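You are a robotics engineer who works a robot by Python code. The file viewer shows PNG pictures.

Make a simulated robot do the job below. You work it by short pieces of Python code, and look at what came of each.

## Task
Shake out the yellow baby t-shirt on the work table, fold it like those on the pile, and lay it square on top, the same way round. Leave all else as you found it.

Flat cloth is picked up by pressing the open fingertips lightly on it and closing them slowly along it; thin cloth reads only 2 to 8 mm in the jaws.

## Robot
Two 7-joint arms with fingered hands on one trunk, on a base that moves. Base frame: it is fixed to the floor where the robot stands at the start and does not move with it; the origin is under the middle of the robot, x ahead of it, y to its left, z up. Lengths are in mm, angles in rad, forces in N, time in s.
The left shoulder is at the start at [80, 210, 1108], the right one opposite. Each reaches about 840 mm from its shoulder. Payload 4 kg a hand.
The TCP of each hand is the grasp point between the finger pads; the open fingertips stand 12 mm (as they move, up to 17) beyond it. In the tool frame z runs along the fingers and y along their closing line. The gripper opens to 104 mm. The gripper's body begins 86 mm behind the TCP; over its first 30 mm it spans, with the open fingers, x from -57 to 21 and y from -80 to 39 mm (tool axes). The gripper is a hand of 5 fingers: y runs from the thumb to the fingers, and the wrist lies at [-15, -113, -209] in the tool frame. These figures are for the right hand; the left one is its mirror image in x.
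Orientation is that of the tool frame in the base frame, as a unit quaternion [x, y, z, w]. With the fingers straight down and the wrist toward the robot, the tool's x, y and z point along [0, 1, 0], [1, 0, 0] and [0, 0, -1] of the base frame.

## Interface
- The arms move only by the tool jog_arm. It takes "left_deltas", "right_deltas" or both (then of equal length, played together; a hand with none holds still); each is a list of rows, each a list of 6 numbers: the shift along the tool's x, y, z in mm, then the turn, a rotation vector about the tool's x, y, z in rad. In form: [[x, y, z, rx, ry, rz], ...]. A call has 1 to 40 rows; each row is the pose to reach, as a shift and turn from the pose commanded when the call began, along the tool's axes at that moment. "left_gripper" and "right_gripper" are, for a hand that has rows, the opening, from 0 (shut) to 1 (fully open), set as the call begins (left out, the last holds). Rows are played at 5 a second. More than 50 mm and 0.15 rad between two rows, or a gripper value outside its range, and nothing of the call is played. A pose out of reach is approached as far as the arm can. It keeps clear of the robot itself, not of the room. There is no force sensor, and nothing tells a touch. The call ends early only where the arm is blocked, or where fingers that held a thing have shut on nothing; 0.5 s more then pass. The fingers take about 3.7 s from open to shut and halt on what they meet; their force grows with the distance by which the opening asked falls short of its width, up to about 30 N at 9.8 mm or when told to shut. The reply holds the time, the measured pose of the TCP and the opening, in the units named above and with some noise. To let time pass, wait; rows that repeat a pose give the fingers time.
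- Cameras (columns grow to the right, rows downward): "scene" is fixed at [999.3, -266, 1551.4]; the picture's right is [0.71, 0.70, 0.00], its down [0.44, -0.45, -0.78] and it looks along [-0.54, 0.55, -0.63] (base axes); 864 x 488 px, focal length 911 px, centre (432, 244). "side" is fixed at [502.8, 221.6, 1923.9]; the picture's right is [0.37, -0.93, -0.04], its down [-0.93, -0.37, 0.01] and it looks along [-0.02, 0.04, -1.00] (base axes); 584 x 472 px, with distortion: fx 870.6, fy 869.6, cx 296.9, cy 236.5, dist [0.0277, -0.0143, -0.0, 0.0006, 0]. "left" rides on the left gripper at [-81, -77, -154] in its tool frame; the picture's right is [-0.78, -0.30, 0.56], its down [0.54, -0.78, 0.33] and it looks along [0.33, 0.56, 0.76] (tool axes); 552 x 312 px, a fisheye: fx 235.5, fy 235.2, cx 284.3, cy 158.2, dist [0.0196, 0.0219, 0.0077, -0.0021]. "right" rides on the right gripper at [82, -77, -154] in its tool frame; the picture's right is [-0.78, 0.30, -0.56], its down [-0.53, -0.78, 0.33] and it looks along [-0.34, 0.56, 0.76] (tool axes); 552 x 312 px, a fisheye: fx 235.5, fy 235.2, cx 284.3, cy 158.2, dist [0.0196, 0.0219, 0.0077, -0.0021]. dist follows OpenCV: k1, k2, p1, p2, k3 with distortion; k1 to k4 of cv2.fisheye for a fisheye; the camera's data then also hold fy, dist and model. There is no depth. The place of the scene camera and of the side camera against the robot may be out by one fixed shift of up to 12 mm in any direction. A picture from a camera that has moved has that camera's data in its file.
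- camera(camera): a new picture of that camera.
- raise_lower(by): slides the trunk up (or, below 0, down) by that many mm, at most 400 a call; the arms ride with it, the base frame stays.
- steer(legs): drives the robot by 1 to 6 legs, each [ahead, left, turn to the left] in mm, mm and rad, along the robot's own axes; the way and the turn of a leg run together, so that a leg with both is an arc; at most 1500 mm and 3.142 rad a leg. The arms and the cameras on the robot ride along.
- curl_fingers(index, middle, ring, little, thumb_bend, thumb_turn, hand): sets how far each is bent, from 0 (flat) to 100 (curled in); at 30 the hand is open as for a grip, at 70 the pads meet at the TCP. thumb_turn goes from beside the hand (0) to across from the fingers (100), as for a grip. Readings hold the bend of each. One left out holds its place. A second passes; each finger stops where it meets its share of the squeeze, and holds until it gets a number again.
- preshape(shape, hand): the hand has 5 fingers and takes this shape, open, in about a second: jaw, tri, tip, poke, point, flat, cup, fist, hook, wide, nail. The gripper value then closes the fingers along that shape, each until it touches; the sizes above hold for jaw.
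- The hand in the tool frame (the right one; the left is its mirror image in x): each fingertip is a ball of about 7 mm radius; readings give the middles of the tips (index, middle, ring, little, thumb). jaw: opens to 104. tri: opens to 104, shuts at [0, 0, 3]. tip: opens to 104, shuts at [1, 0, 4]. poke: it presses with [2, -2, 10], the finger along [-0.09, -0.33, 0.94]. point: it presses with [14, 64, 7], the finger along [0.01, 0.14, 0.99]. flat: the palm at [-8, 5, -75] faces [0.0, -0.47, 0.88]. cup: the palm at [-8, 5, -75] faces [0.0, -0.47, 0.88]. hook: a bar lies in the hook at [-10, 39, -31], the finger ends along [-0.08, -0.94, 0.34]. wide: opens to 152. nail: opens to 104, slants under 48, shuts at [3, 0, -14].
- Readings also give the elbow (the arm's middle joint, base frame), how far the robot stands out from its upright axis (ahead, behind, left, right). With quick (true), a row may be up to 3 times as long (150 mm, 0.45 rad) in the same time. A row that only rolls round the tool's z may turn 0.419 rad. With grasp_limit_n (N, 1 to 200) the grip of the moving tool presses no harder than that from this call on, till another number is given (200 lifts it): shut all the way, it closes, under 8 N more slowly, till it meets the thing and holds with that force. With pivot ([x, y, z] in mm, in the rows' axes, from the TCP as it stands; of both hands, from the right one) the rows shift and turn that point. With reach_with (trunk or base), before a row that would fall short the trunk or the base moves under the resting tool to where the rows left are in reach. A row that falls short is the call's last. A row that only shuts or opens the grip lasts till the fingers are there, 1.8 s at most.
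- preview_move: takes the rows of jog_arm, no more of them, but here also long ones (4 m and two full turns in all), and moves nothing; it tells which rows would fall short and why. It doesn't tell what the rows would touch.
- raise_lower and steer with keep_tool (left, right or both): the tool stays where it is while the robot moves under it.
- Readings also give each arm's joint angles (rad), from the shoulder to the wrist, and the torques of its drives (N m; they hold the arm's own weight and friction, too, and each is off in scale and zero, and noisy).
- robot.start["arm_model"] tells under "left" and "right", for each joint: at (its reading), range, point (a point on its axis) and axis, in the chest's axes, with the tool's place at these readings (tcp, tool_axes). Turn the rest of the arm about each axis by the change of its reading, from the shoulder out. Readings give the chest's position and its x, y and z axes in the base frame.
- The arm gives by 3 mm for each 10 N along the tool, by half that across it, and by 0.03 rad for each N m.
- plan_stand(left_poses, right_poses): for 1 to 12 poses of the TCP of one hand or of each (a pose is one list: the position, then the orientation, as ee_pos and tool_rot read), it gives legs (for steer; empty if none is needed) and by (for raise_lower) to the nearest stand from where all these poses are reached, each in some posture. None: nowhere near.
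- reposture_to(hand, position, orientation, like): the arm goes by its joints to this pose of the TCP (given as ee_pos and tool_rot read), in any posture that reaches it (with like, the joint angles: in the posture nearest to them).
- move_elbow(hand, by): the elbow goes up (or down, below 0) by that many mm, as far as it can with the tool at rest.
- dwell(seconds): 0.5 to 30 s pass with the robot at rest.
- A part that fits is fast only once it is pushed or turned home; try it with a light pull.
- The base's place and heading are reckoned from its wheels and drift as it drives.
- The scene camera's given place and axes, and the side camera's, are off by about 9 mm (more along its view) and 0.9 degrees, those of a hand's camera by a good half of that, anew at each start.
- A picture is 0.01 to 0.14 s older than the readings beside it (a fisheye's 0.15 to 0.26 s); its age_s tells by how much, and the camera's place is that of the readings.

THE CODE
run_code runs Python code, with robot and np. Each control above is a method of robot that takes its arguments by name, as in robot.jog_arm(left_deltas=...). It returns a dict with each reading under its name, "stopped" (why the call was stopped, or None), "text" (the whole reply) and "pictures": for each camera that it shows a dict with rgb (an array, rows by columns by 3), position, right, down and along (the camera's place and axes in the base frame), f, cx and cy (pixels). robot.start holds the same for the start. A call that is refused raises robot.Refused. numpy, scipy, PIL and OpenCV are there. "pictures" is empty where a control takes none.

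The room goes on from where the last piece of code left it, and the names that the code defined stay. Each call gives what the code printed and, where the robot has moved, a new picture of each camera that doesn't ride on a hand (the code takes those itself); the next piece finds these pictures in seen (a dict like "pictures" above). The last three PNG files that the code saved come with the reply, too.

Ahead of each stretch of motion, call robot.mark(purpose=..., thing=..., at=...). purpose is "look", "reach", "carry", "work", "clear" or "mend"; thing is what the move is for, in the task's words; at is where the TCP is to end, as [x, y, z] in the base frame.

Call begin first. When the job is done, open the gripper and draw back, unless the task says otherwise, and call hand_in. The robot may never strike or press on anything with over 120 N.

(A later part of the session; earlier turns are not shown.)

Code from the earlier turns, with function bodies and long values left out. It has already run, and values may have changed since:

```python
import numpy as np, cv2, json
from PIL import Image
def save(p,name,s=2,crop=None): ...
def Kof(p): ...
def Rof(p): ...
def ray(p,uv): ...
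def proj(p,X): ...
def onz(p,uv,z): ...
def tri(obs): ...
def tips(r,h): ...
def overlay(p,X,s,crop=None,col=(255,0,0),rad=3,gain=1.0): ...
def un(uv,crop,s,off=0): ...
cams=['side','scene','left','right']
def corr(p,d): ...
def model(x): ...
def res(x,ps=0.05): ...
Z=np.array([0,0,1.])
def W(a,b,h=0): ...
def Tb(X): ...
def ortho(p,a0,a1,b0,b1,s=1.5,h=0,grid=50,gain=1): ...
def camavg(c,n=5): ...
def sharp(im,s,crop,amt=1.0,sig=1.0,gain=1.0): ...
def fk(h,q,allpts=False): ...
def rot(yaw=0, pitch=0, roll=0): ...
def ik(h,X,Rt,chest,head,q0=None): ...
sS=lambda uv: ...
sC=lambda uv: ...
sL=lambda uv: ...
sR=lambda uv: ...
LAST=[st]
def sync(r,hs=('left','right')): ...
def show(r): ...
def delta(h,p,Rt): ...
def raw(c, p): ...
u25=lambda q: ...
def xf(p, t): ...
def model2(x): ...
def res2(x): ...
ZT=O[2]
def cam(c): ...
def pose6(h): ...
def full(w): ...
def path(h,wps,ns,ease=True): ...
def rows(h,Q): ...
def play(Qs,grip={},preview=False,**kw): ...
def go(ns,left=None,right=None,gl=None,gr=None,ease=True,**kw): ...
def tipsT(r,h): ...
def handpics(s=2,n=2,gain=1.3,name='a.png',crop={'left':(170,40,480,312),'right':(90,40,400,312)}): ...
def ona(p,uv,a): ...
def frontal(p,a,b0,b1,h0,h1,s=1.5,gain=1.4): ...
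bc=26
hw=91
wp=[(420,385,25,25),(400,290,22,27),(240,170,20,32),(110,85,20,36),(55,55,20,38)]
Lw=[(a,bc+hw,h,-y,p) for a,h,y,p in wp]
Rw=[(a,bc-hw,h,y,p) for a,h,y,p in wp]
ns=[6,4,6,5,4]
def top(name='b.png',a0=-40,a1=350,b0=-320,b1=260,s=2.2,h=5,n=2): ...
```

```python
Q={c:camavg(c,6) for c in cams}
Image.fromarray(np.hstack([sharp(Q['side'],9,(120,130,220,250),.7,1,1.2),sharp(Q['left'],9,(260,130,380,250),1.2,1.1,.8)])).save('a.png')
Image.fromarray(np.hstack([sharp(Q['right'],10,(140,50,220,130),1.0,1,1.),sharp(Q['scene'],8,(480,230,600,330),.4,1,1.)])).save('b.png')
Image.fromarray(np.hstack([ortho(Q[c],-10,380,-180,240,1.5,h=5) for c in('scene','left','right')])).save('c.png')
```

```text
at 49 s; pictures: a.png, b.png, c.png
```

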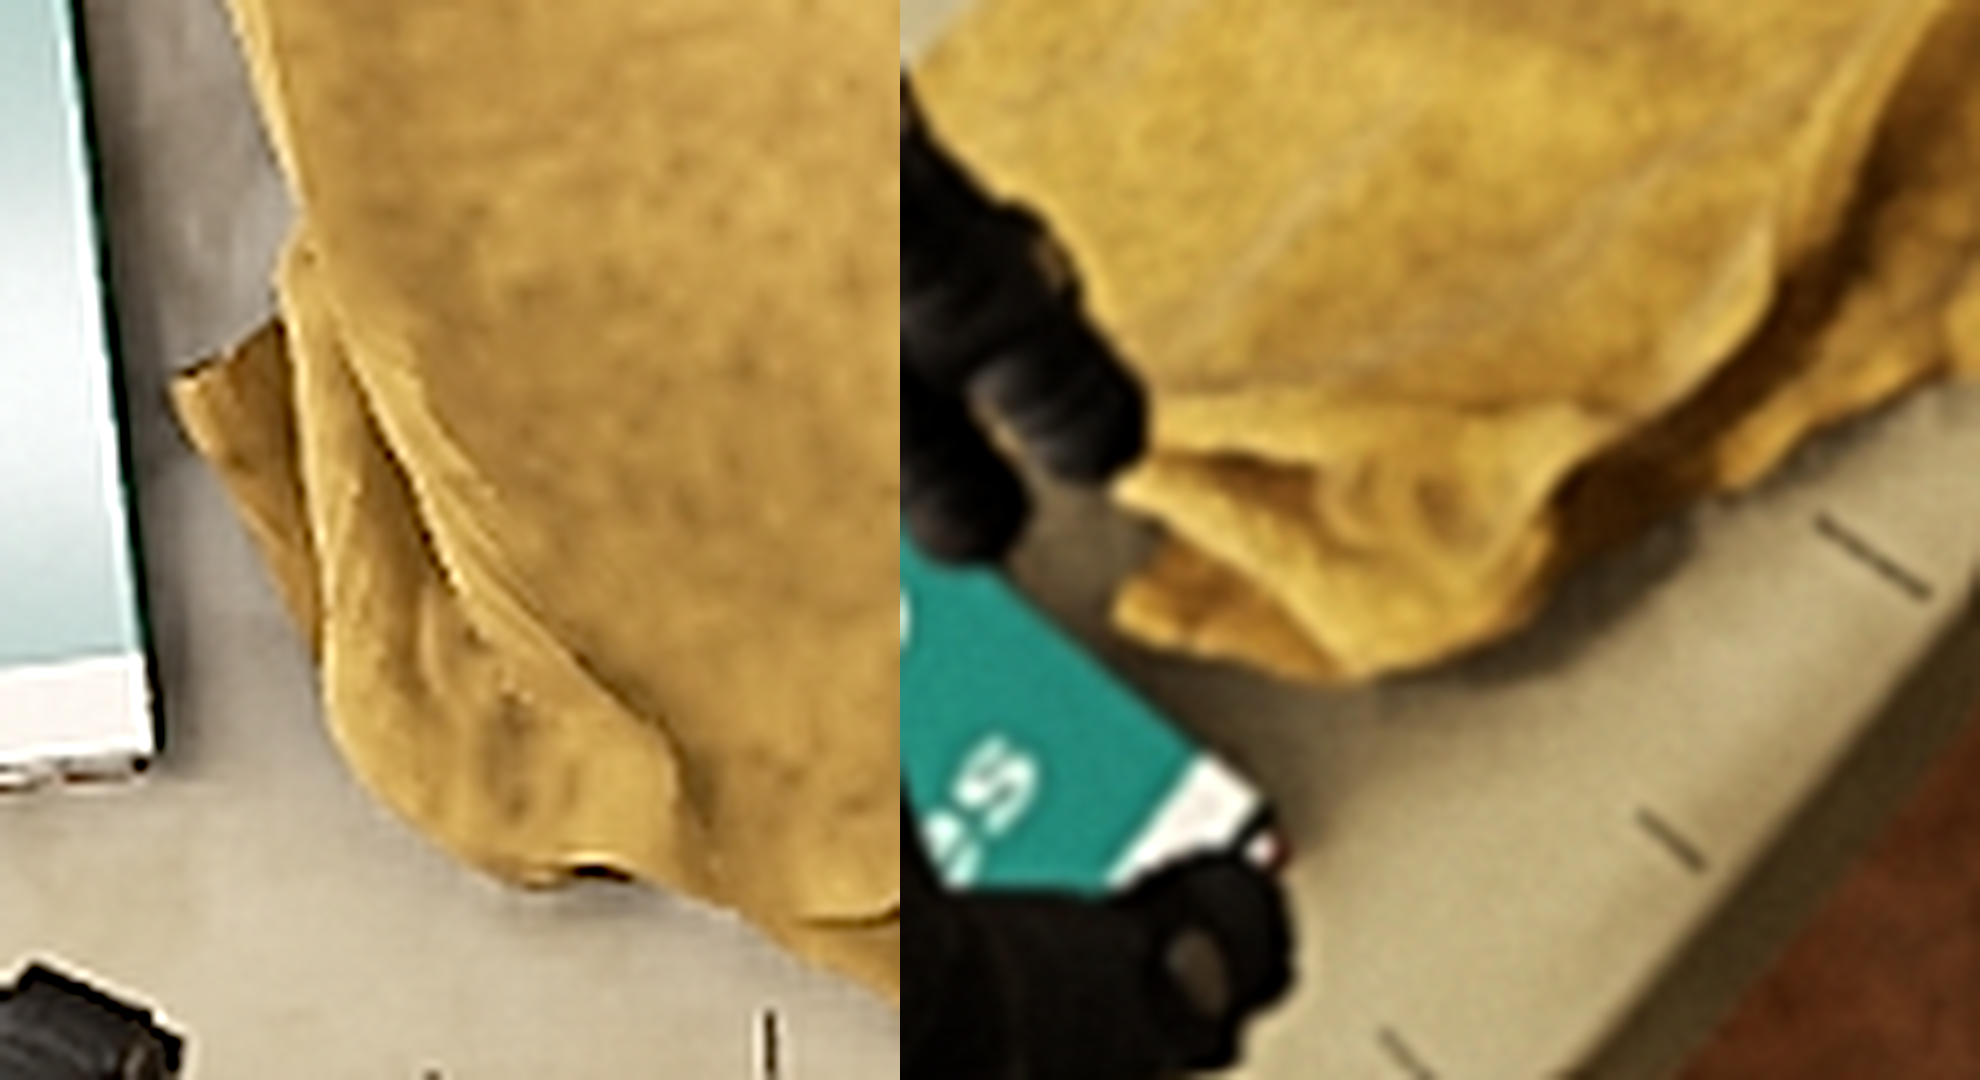

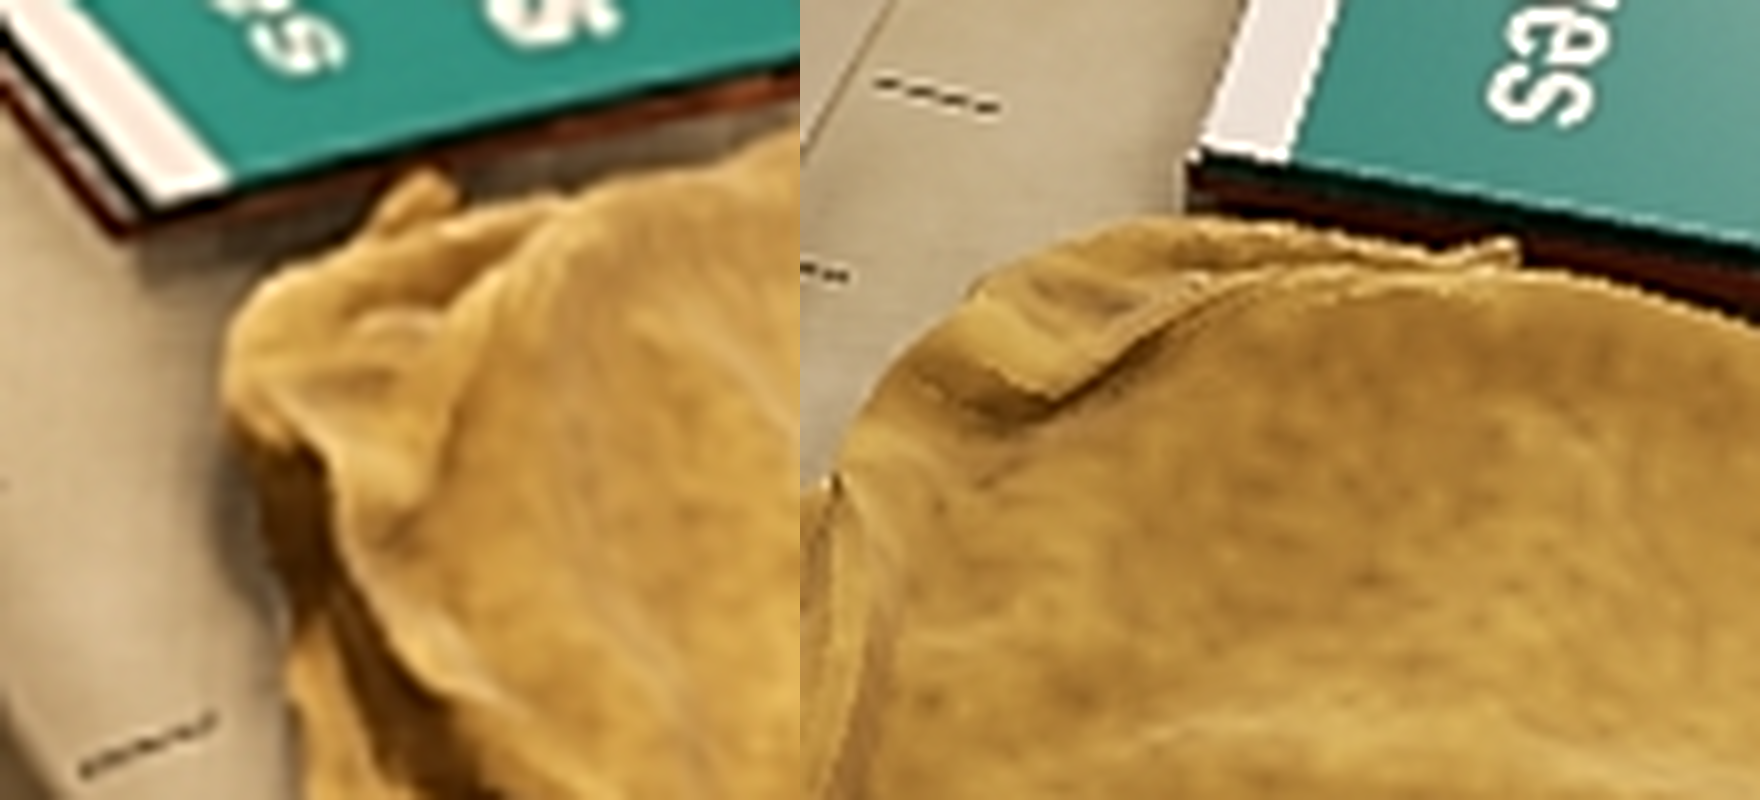

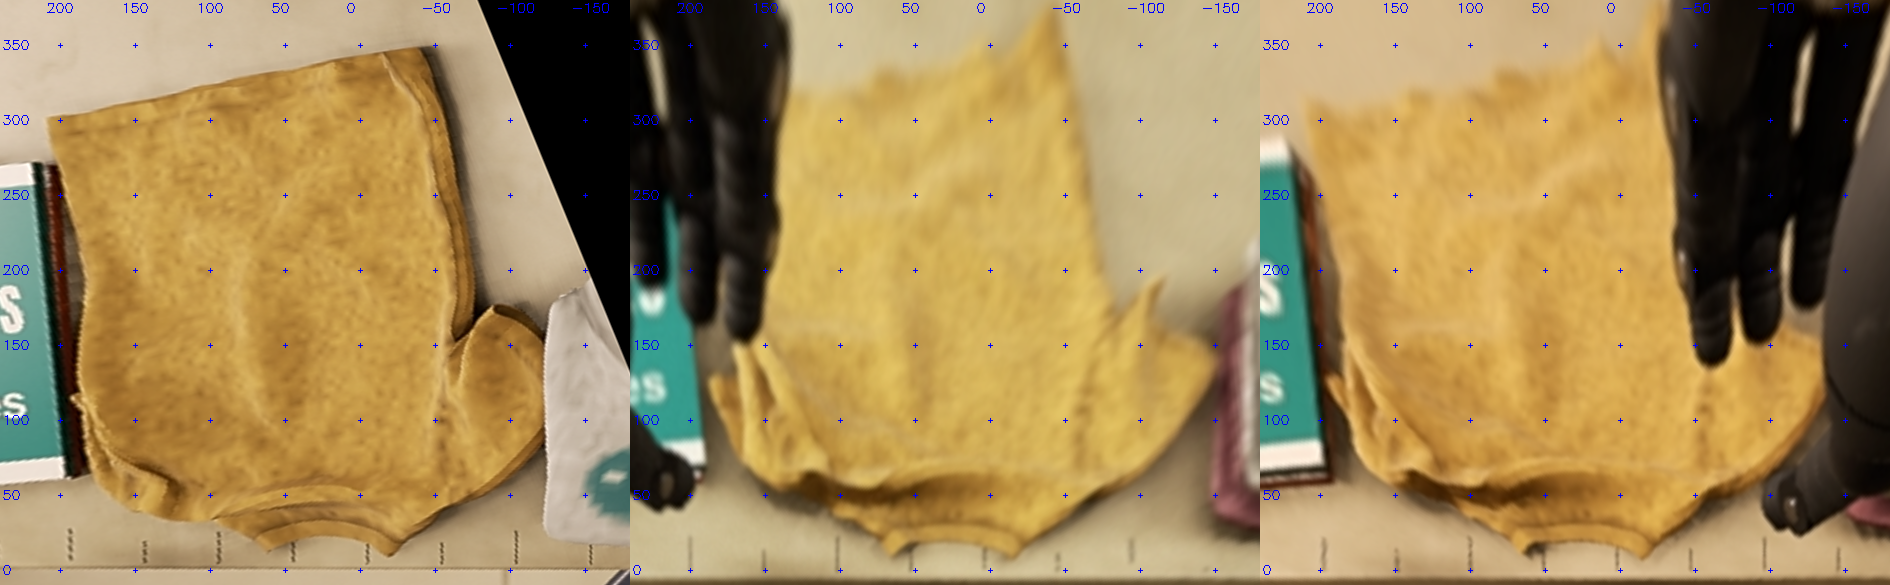

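```python
print('l tip',Tb(tri([(Q['side'],un((172,385),(120,130),9)),(Q['left'],un((1115,610),(260,130),9,900)),(Q['scene'],un((1512,243),(480,230),8,800))])[0]))
print('l fold',Tb(tri([(Q['side'],un((283,270),(120,130),9)),(Q['left'],un((1115,490),(260,130),9,900))])[0]))
print('r cuff low',Tb(tri([(Q['side'],(355.5,122.5)),(Q['scene'],(550,434))])[0]))
print('r hem',Tb(onz(Q['scene'],[(725.5,449.5),(717.5,288)],ZT+4)))
Image.fromarray(np.hstack([sharp(Q['side'],6,(290,0,410,200),.7,1,1.2),sharp(Q['scene'],4,(440,188,740,488),.4,1,1.2)])).save('a.png')
ch=np.array(LAST[0]['chest position'])
tests=[('right',(328,-38,12),(70,3)),('right',(328,-90,40),(70,3)),('right',(318,10,25),(75,15)),('left',(155,-105,12),(-45,0)),('left',(120,40,25),(-70,-15)),('left',(300,150,12),(-70,3)),('left',(315,60,25),(-65,15)),('right',(100,140,12),(60,0)),('right',(140,-30,25),(80,-15)),('left',(40,40,12),(-25,10)),('left',(190,-165,70),(-40,0)),('right',(190,-280,70),(40,0))]
for zc in (1208,1120,1080):
    c=ch.copy();c[2]=zc
    print(zc,[ '%.0f/%.2f'%ik(h,W(*p),rot(*o),c,.371,np.array([.8,.7,-1.2,1.4,1.2,-1.2,-.5]))[1:] for h,p,o in tests])
```

```text
l tip [117.9 184.5  12.9]
l fold [133.7 168.3  18.3]
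r cuff low [178.5 -97.8  15.8]
r hem [[349.8 -39.2   4. ]
 [302.1 210.7   4. ]]
1208 ['12/0.00', '3/0.00', '11/0.00', '0/1.02', '0/0.81', '0/0.21', '0/0.33', '0/1.02', '0/0.81', '0/0.64', '0/0.98', '0/0.83']
1120 ['0/0.22', '0/0.34', '0/0.29', '0/0.90', '0/0.76', '0/0.53', '0/0.63', '0/0.92', '0/0.74', '0/0.42', '0/0.86', '0/0.80']
1080 ['0/0.33', '0/0.40', '0/0.40', '0/0.87', '0/0.72', '0/0.60', '0/0.71', '0/0.89', '0/0.69', '0/0.35', '0/0.81', '0/0.77']
at 49 s; pictures: a.png
```

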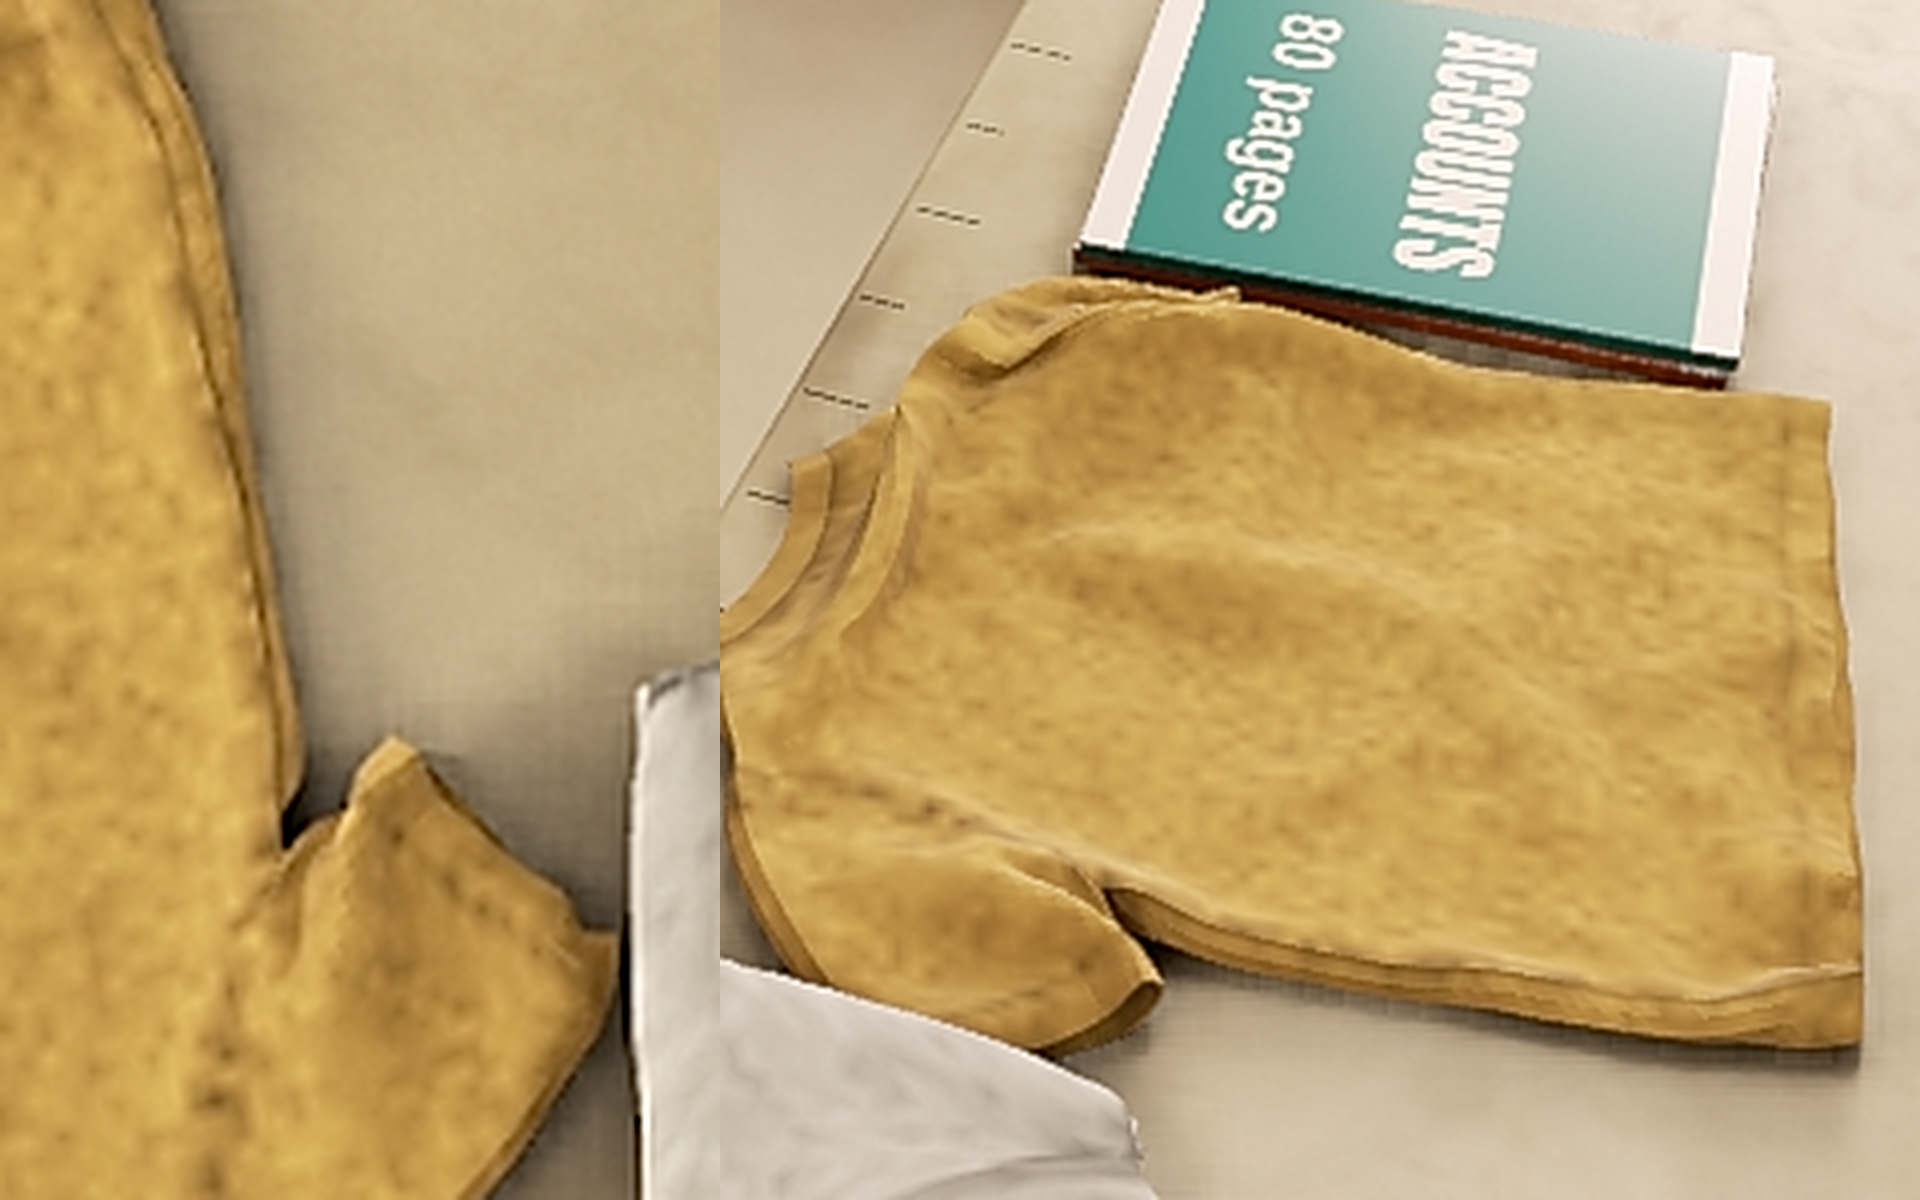

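```python
Lw=[(25,150,140,-28,10),(100,30,145,-38,3),(152,-103,145,-42,-3)]
Rw=[(130,-90,140,45,10),(270,-65,145,70,5),(313,-39,145,80,3)]
ns=[5,5,5]
go(ns,left=Lw,right=Rw,preview=True)
```

```text
left max step 36 0.050
right max step 37 0.100
every row is in reach
left fingertips at the last pose, as now bent (base frame): [[637.0, 213.0, 922.0], [643.0, 229.0, 922.0], [650.0, 244.0, 926.0], [658.0, 258.0, 938.0], [591.0, 237.0, 925.0]]
right fingertips at the last pose, as now bent (base frame): [[733.0, 371.0, 924.0], [750.0, 374.0, 925.0], [765.0, 377.0, 928.0], [781.0, 382.0, 940.0], [749.0, 322.0, 922.0]]
at 49 s; pictures: scene, side
```

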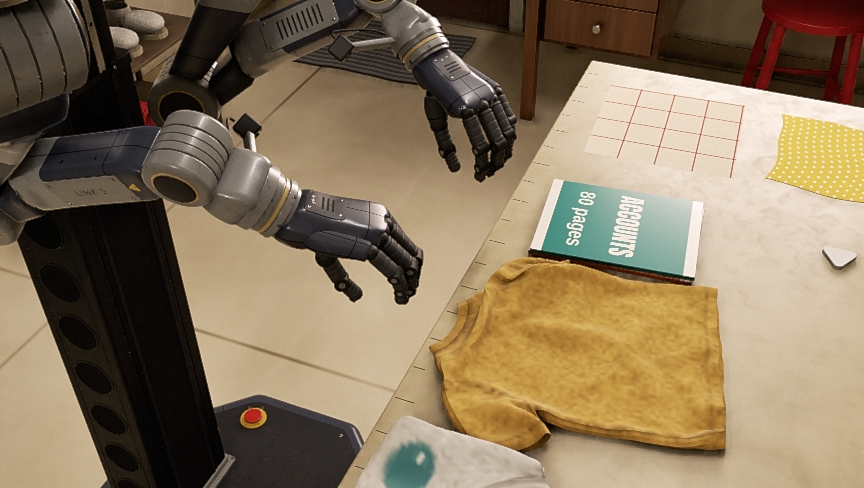

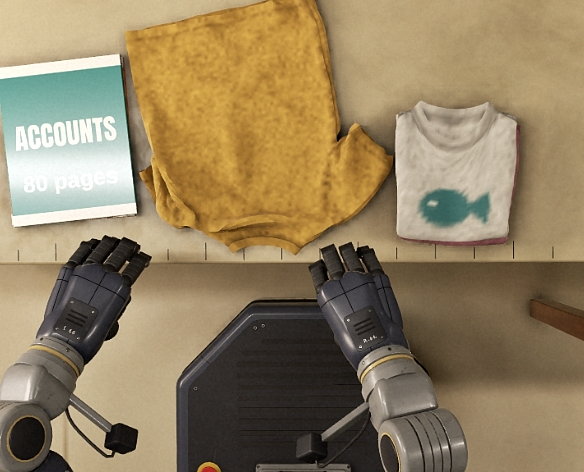

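```python
robot.mark(purpose='reach',thing='yellow baby t-shirt, right cuff and hem corner',at=W(313,-39,12).tolist())
r=go(ns,left=Lw,right=Rw,gl=32,gr=32)
if not r['stopped']:
    r=robot.raise_lower(by=-100);sync(r);show(r)
for h in('left','right'): print(tipsT(r,h)[[0,1,2,4]])
ps=handpics(3)
```

```text
t 52.1 stopped None chest [112.5, 141.0, 1208.3]
left [ 150.8 -104.3  146.1] ypr [-41.9  -3.1   0.2] gap 32.4 elbow [-85.7 163.2 197.8] q [-0.28, 0.76, -0.48, 1.42, 0.32, -1.5, 0.08]
right [314.5 -38.5 144.2] ypr [80.   3.3 -0.1] gap 33.2 elbow [  10.2 -224.4  326.8] q [0.01, 1.29, -0.54, 0.34, 1.19, -1.36, -1.3]
t 53.9 stopped None chest [112.0, 140.9, 1107.7]
left [ 150.2 -104.1   46.2] ypr [-41.9  -2.9   0.2] gap 32.4 elbow [-84.6 166.   97.8] q [-0.26, 0.76, -0.49, 1.42, 0.33, -1.5, 0.08]
right [313.8 -38.9  45.7] ypr [80.   3.3 -0.1] gap 33.2 elbow [   9.5 -226.2  226.8] q [0.01, 1.29, -0.56, 0.35, 1.2, -1.36, -1.29]
[[ 163.9 -123.7   41.2]
 [ 174.2 -111.6   40.7]
 [ 186.3  -99.8   44.9]
 [ 132.2  -87.6   44.1]]
[[312.  -15.6  43.2]
 [329.4 -17.6  44.2]
 [344.4 -19.6  46.9]
 [309.9 -60.6  41.2]]
at 54 s; pictures: scene, side, a.png
```

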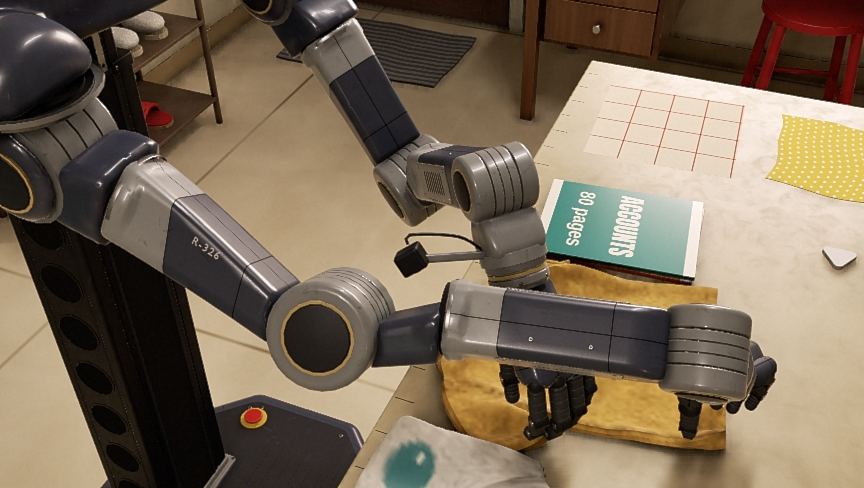

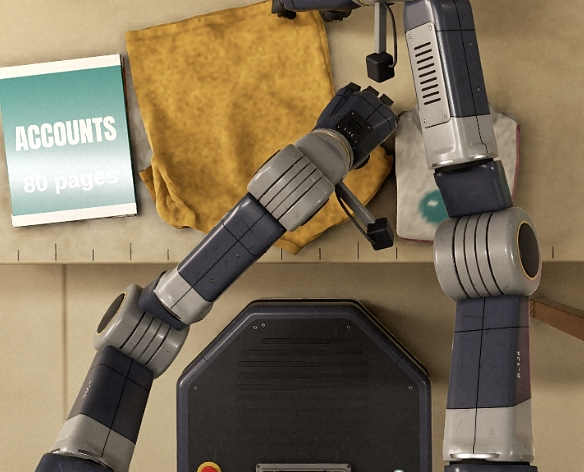

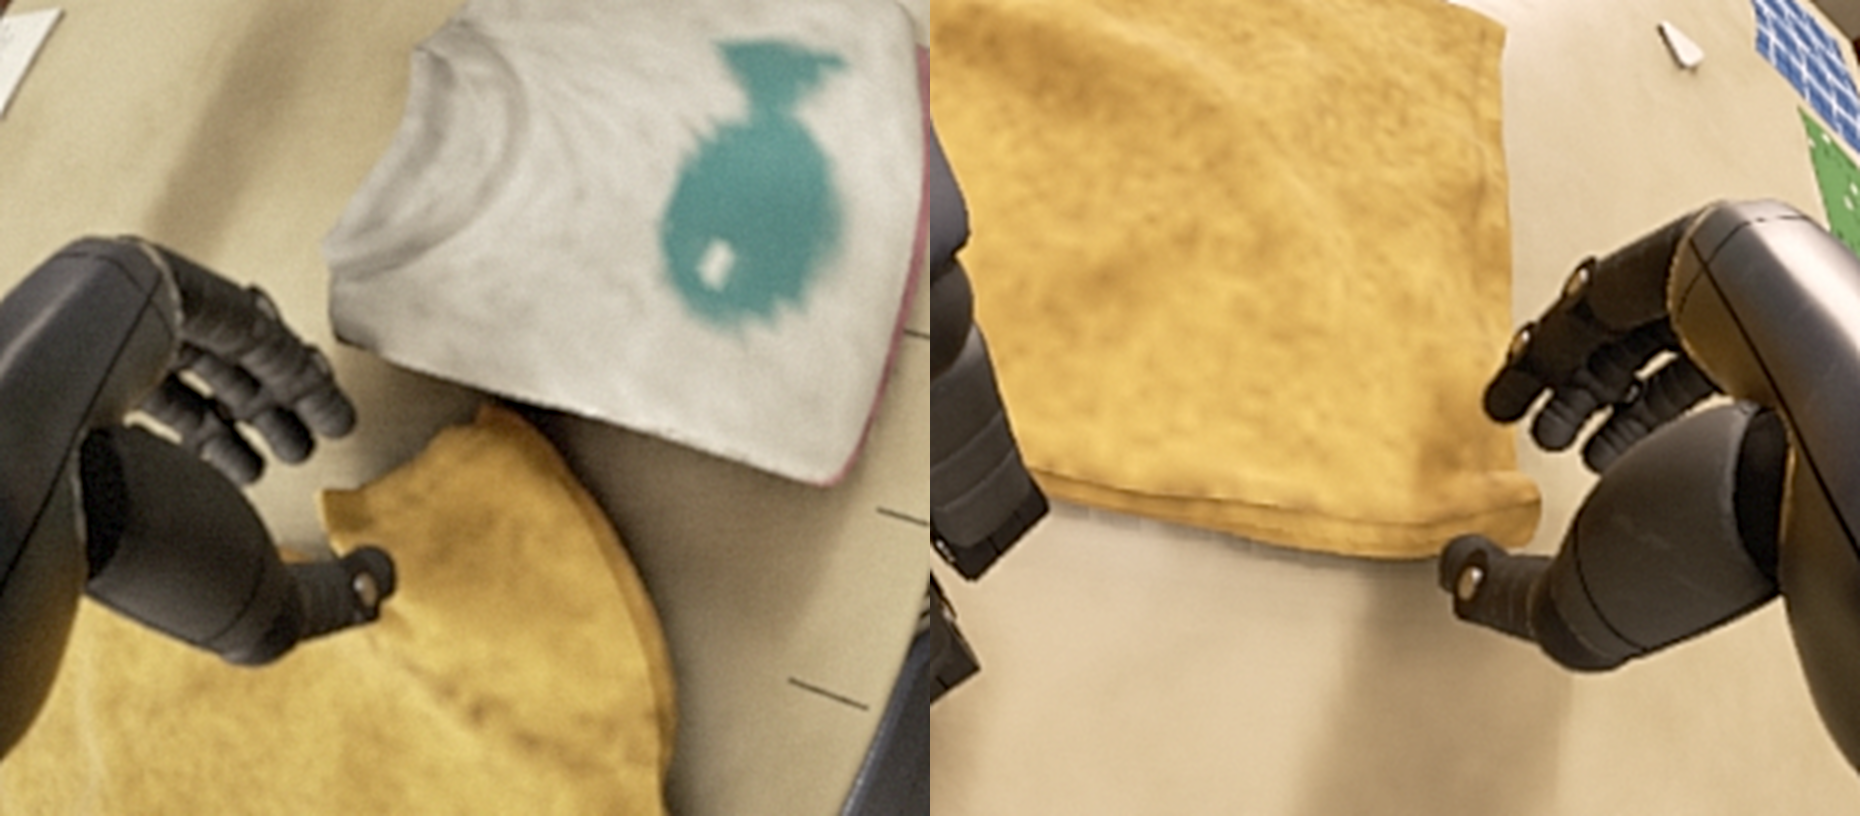

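```python
def land(h,w,r=None):
    r=r or LAST[0];w=full(w)
    return W(*w[:3])+rot(*w[3:]).apply(np.array(r[h+'_fingertips']))
def landpics(ps,wl,wr,name='a.png'):
    Image.fromarray(np.hstack([overlay(ps[h],land(h,w)[[0,1,2,4]]-3*Z,4,c,col=(0,0,255),rad=5,gain=1.15) for h,w,c in(('left',wl,(200,100,420,290)),('right',wr,(170,100,390,290)))])).save(name)
wl=(152,-105,11.5,-42,-3);wr=(313,-39,11.5,80,3)
landpics(ps,wl,wr)
Image.fromarray(np.hstack([ortho(ps['left'],90,230,-170,-30,5,h=8,grid=20),ortho(ps['right'],240,380,-100,40,5,h=6,grid=20)])).save('b.png')
```

```text
at 54 s; pictures: a.png, b.png
```

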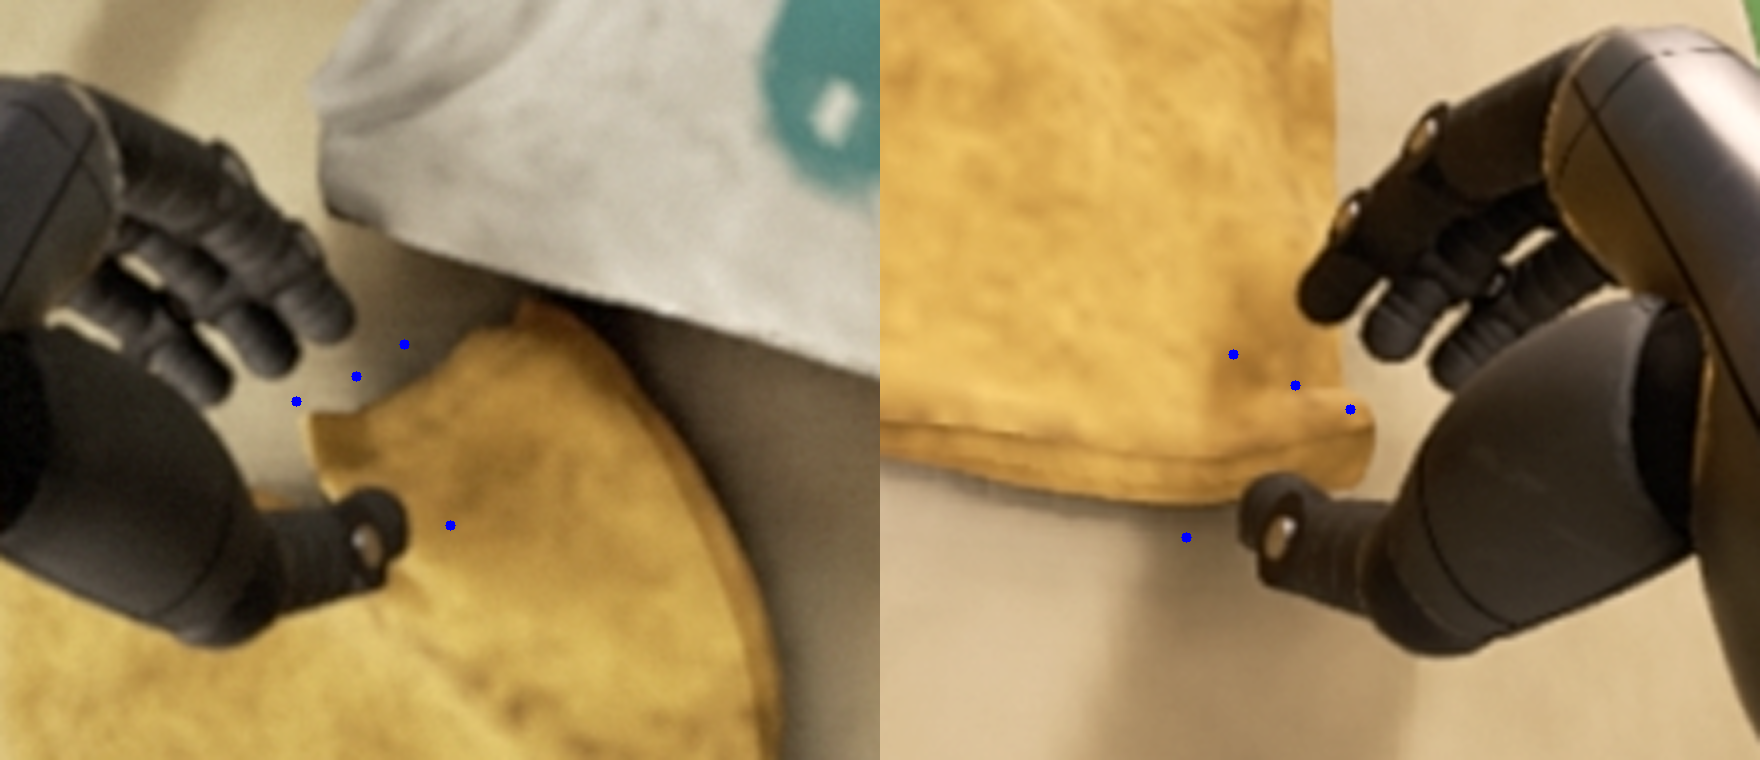

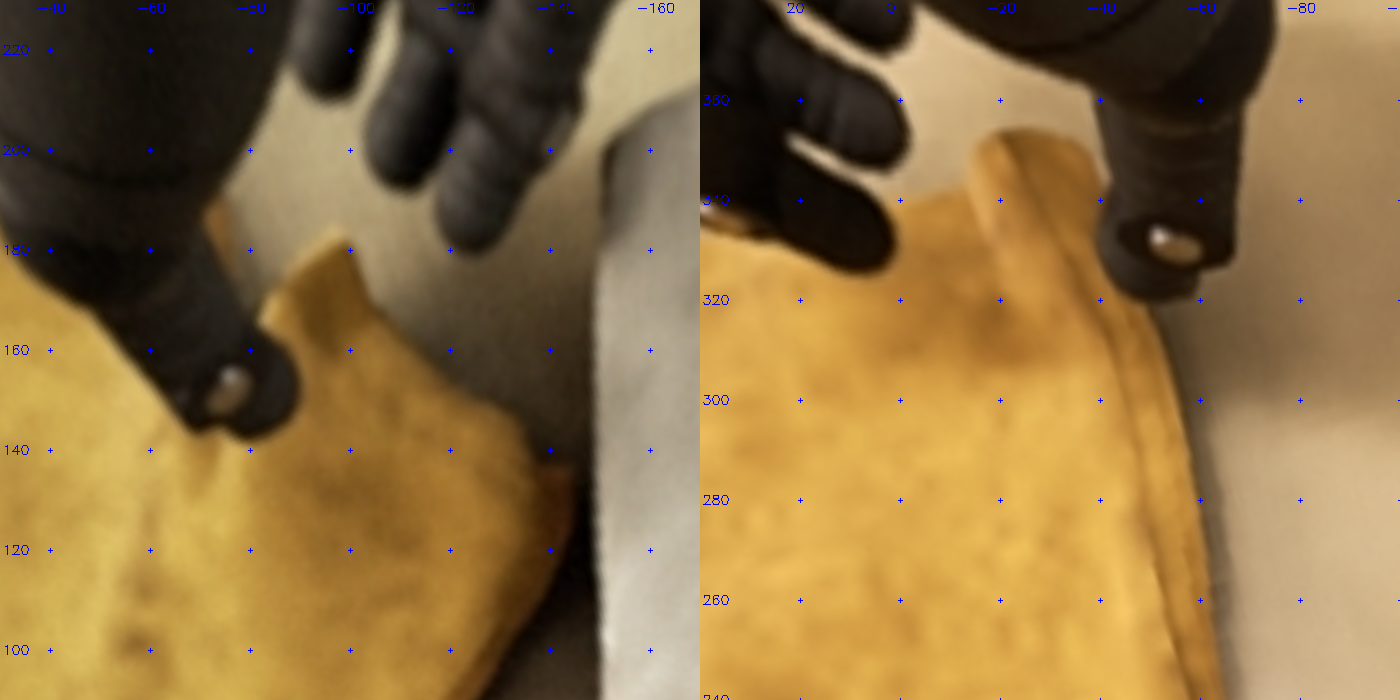

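```python
wl=(152,-105,12,-42,-3);wr=(314,-41,12,80,3)
r=go([4],left=[wl],right=[wr])
r=go([6],left=[(153,-106,12,-42,-3)],right=[(314,-41,11.5,80,3)],gl=0,gr=0,ease=False)
for h in('left','right'): print(tipsT(r,h)[[0,1,2,4]],r[h+'_bend'])
ps=handpics(3)
```

```text
t 55.2 stopped None chest [111.4, 140.7, 1108.0]
left [ 152.1 -105.5   12.3] ypr [-42.4  -3.1  -0.3] gap 32.4 elbow [-95.8 170.3  87.8] q [-0.26, 0.71, -0.5, 1.37, 0.32, -1.4, 0.05]
right [314.1 -40.9  12.3] ypr [80.   2.7  0.1] gap 33.2 elbow [   9.6 -217.7  224.8] q [-0.02, 1.28, -0.55, 0.24, 1.2, -1.3, -1.37]
t 58.3 stopped None chest [111.2, 140.7, 1107.8]
left [ 152.9 -105.8   12.7] ypr [-42.4  -3.2  -0.3] gap 0.0 elbow [-95.2 169.   88.8] q [-0.26, 0.72, -0.5, 1.36, 0.32, -1.4, 0.05]
right [314.8 -40.5  13.3] ypr [80.   2.7 -0.2] gap 0.0 elbow [   9.6 -217.7  224.8] q [-0.02, 1.28, -0.55, 0.25, 1.2, -1.3, -1.37]
[[ 151.7 -113.8    8.5]
 [ 161.1 -101.4    8.3]
 [ 169.9  -85.3   11.3]
 [ 146.1 -100.7    9.5]] [70.0, 71.0, 72.0, 72.0, 70.0, 100.0]
[[308.5 -36.9   9.8]
 [322.7 -36.8   8.6]
 [341.5 -45.2  13.8]
 [312.9 -45.   10.1]] [70.0, 70.0, 72.0, 72.0, 70.0, 100.0]
at 58 s; pictures: scene, side, a.png
```

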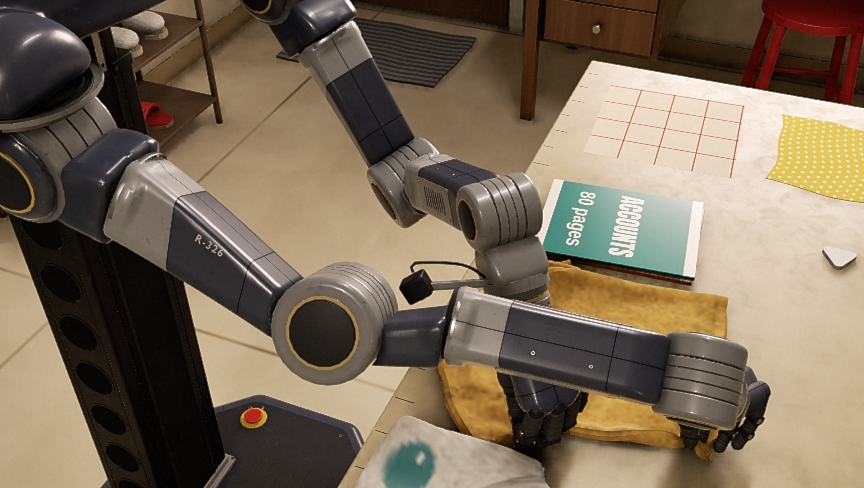

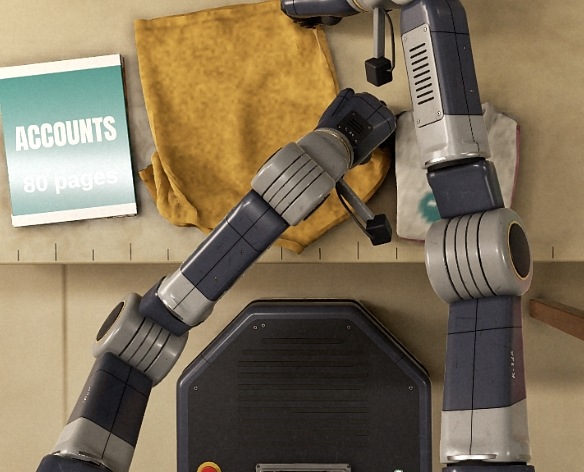

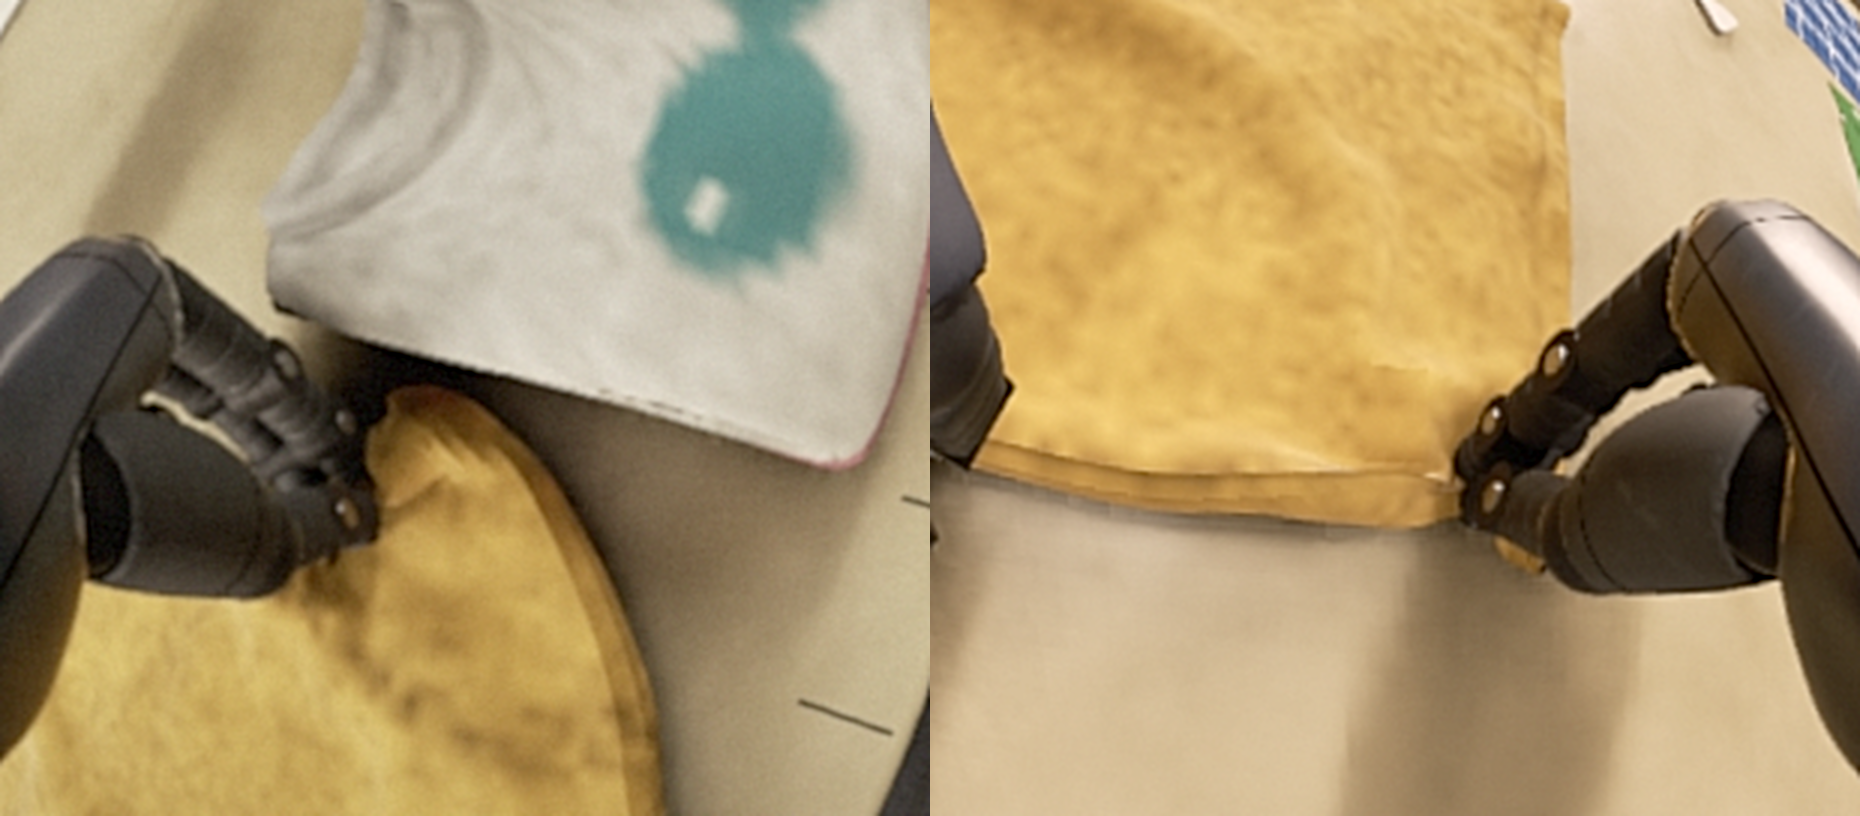

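```python
robot.mark(purpose='work',thing='yellow baby t-shirt, fold the right side in',at=W(310,-68,40).tolist())
r=go([3,4],left=[(152,-112,42,-44,-3),(146,-128,62,-48,-3)],right=[(312,-50,28,80,3),(308,-70,40,80,3)])
ps=handpics(3,crop={'left':(200,0,530,312),'right':(40,0,370,312)})
S1=top()
```

```text
t 60.9 stopped None chest [112.1, 140.8, 1107.8]
left [ 146.1 -127.9   61.2] ypr [-48.   -3.2  -0. ] gap 0.0 elbow [-71.6 152.4 111.8] q [-0.31, 0.83, -0.48, 1.36, 0.4, -1.5, 0.02]
right [306.8 -69.6  39.7] ypr [80.   2.7  0.1] gap 0.0 elbow [   2.9 -246.2  213.8] q [0.08, 1.24, -0.55, 0.44, 1.18, -1.41, -1.29]
at 61 s; pictures: scene, side, a.png, b.png
```

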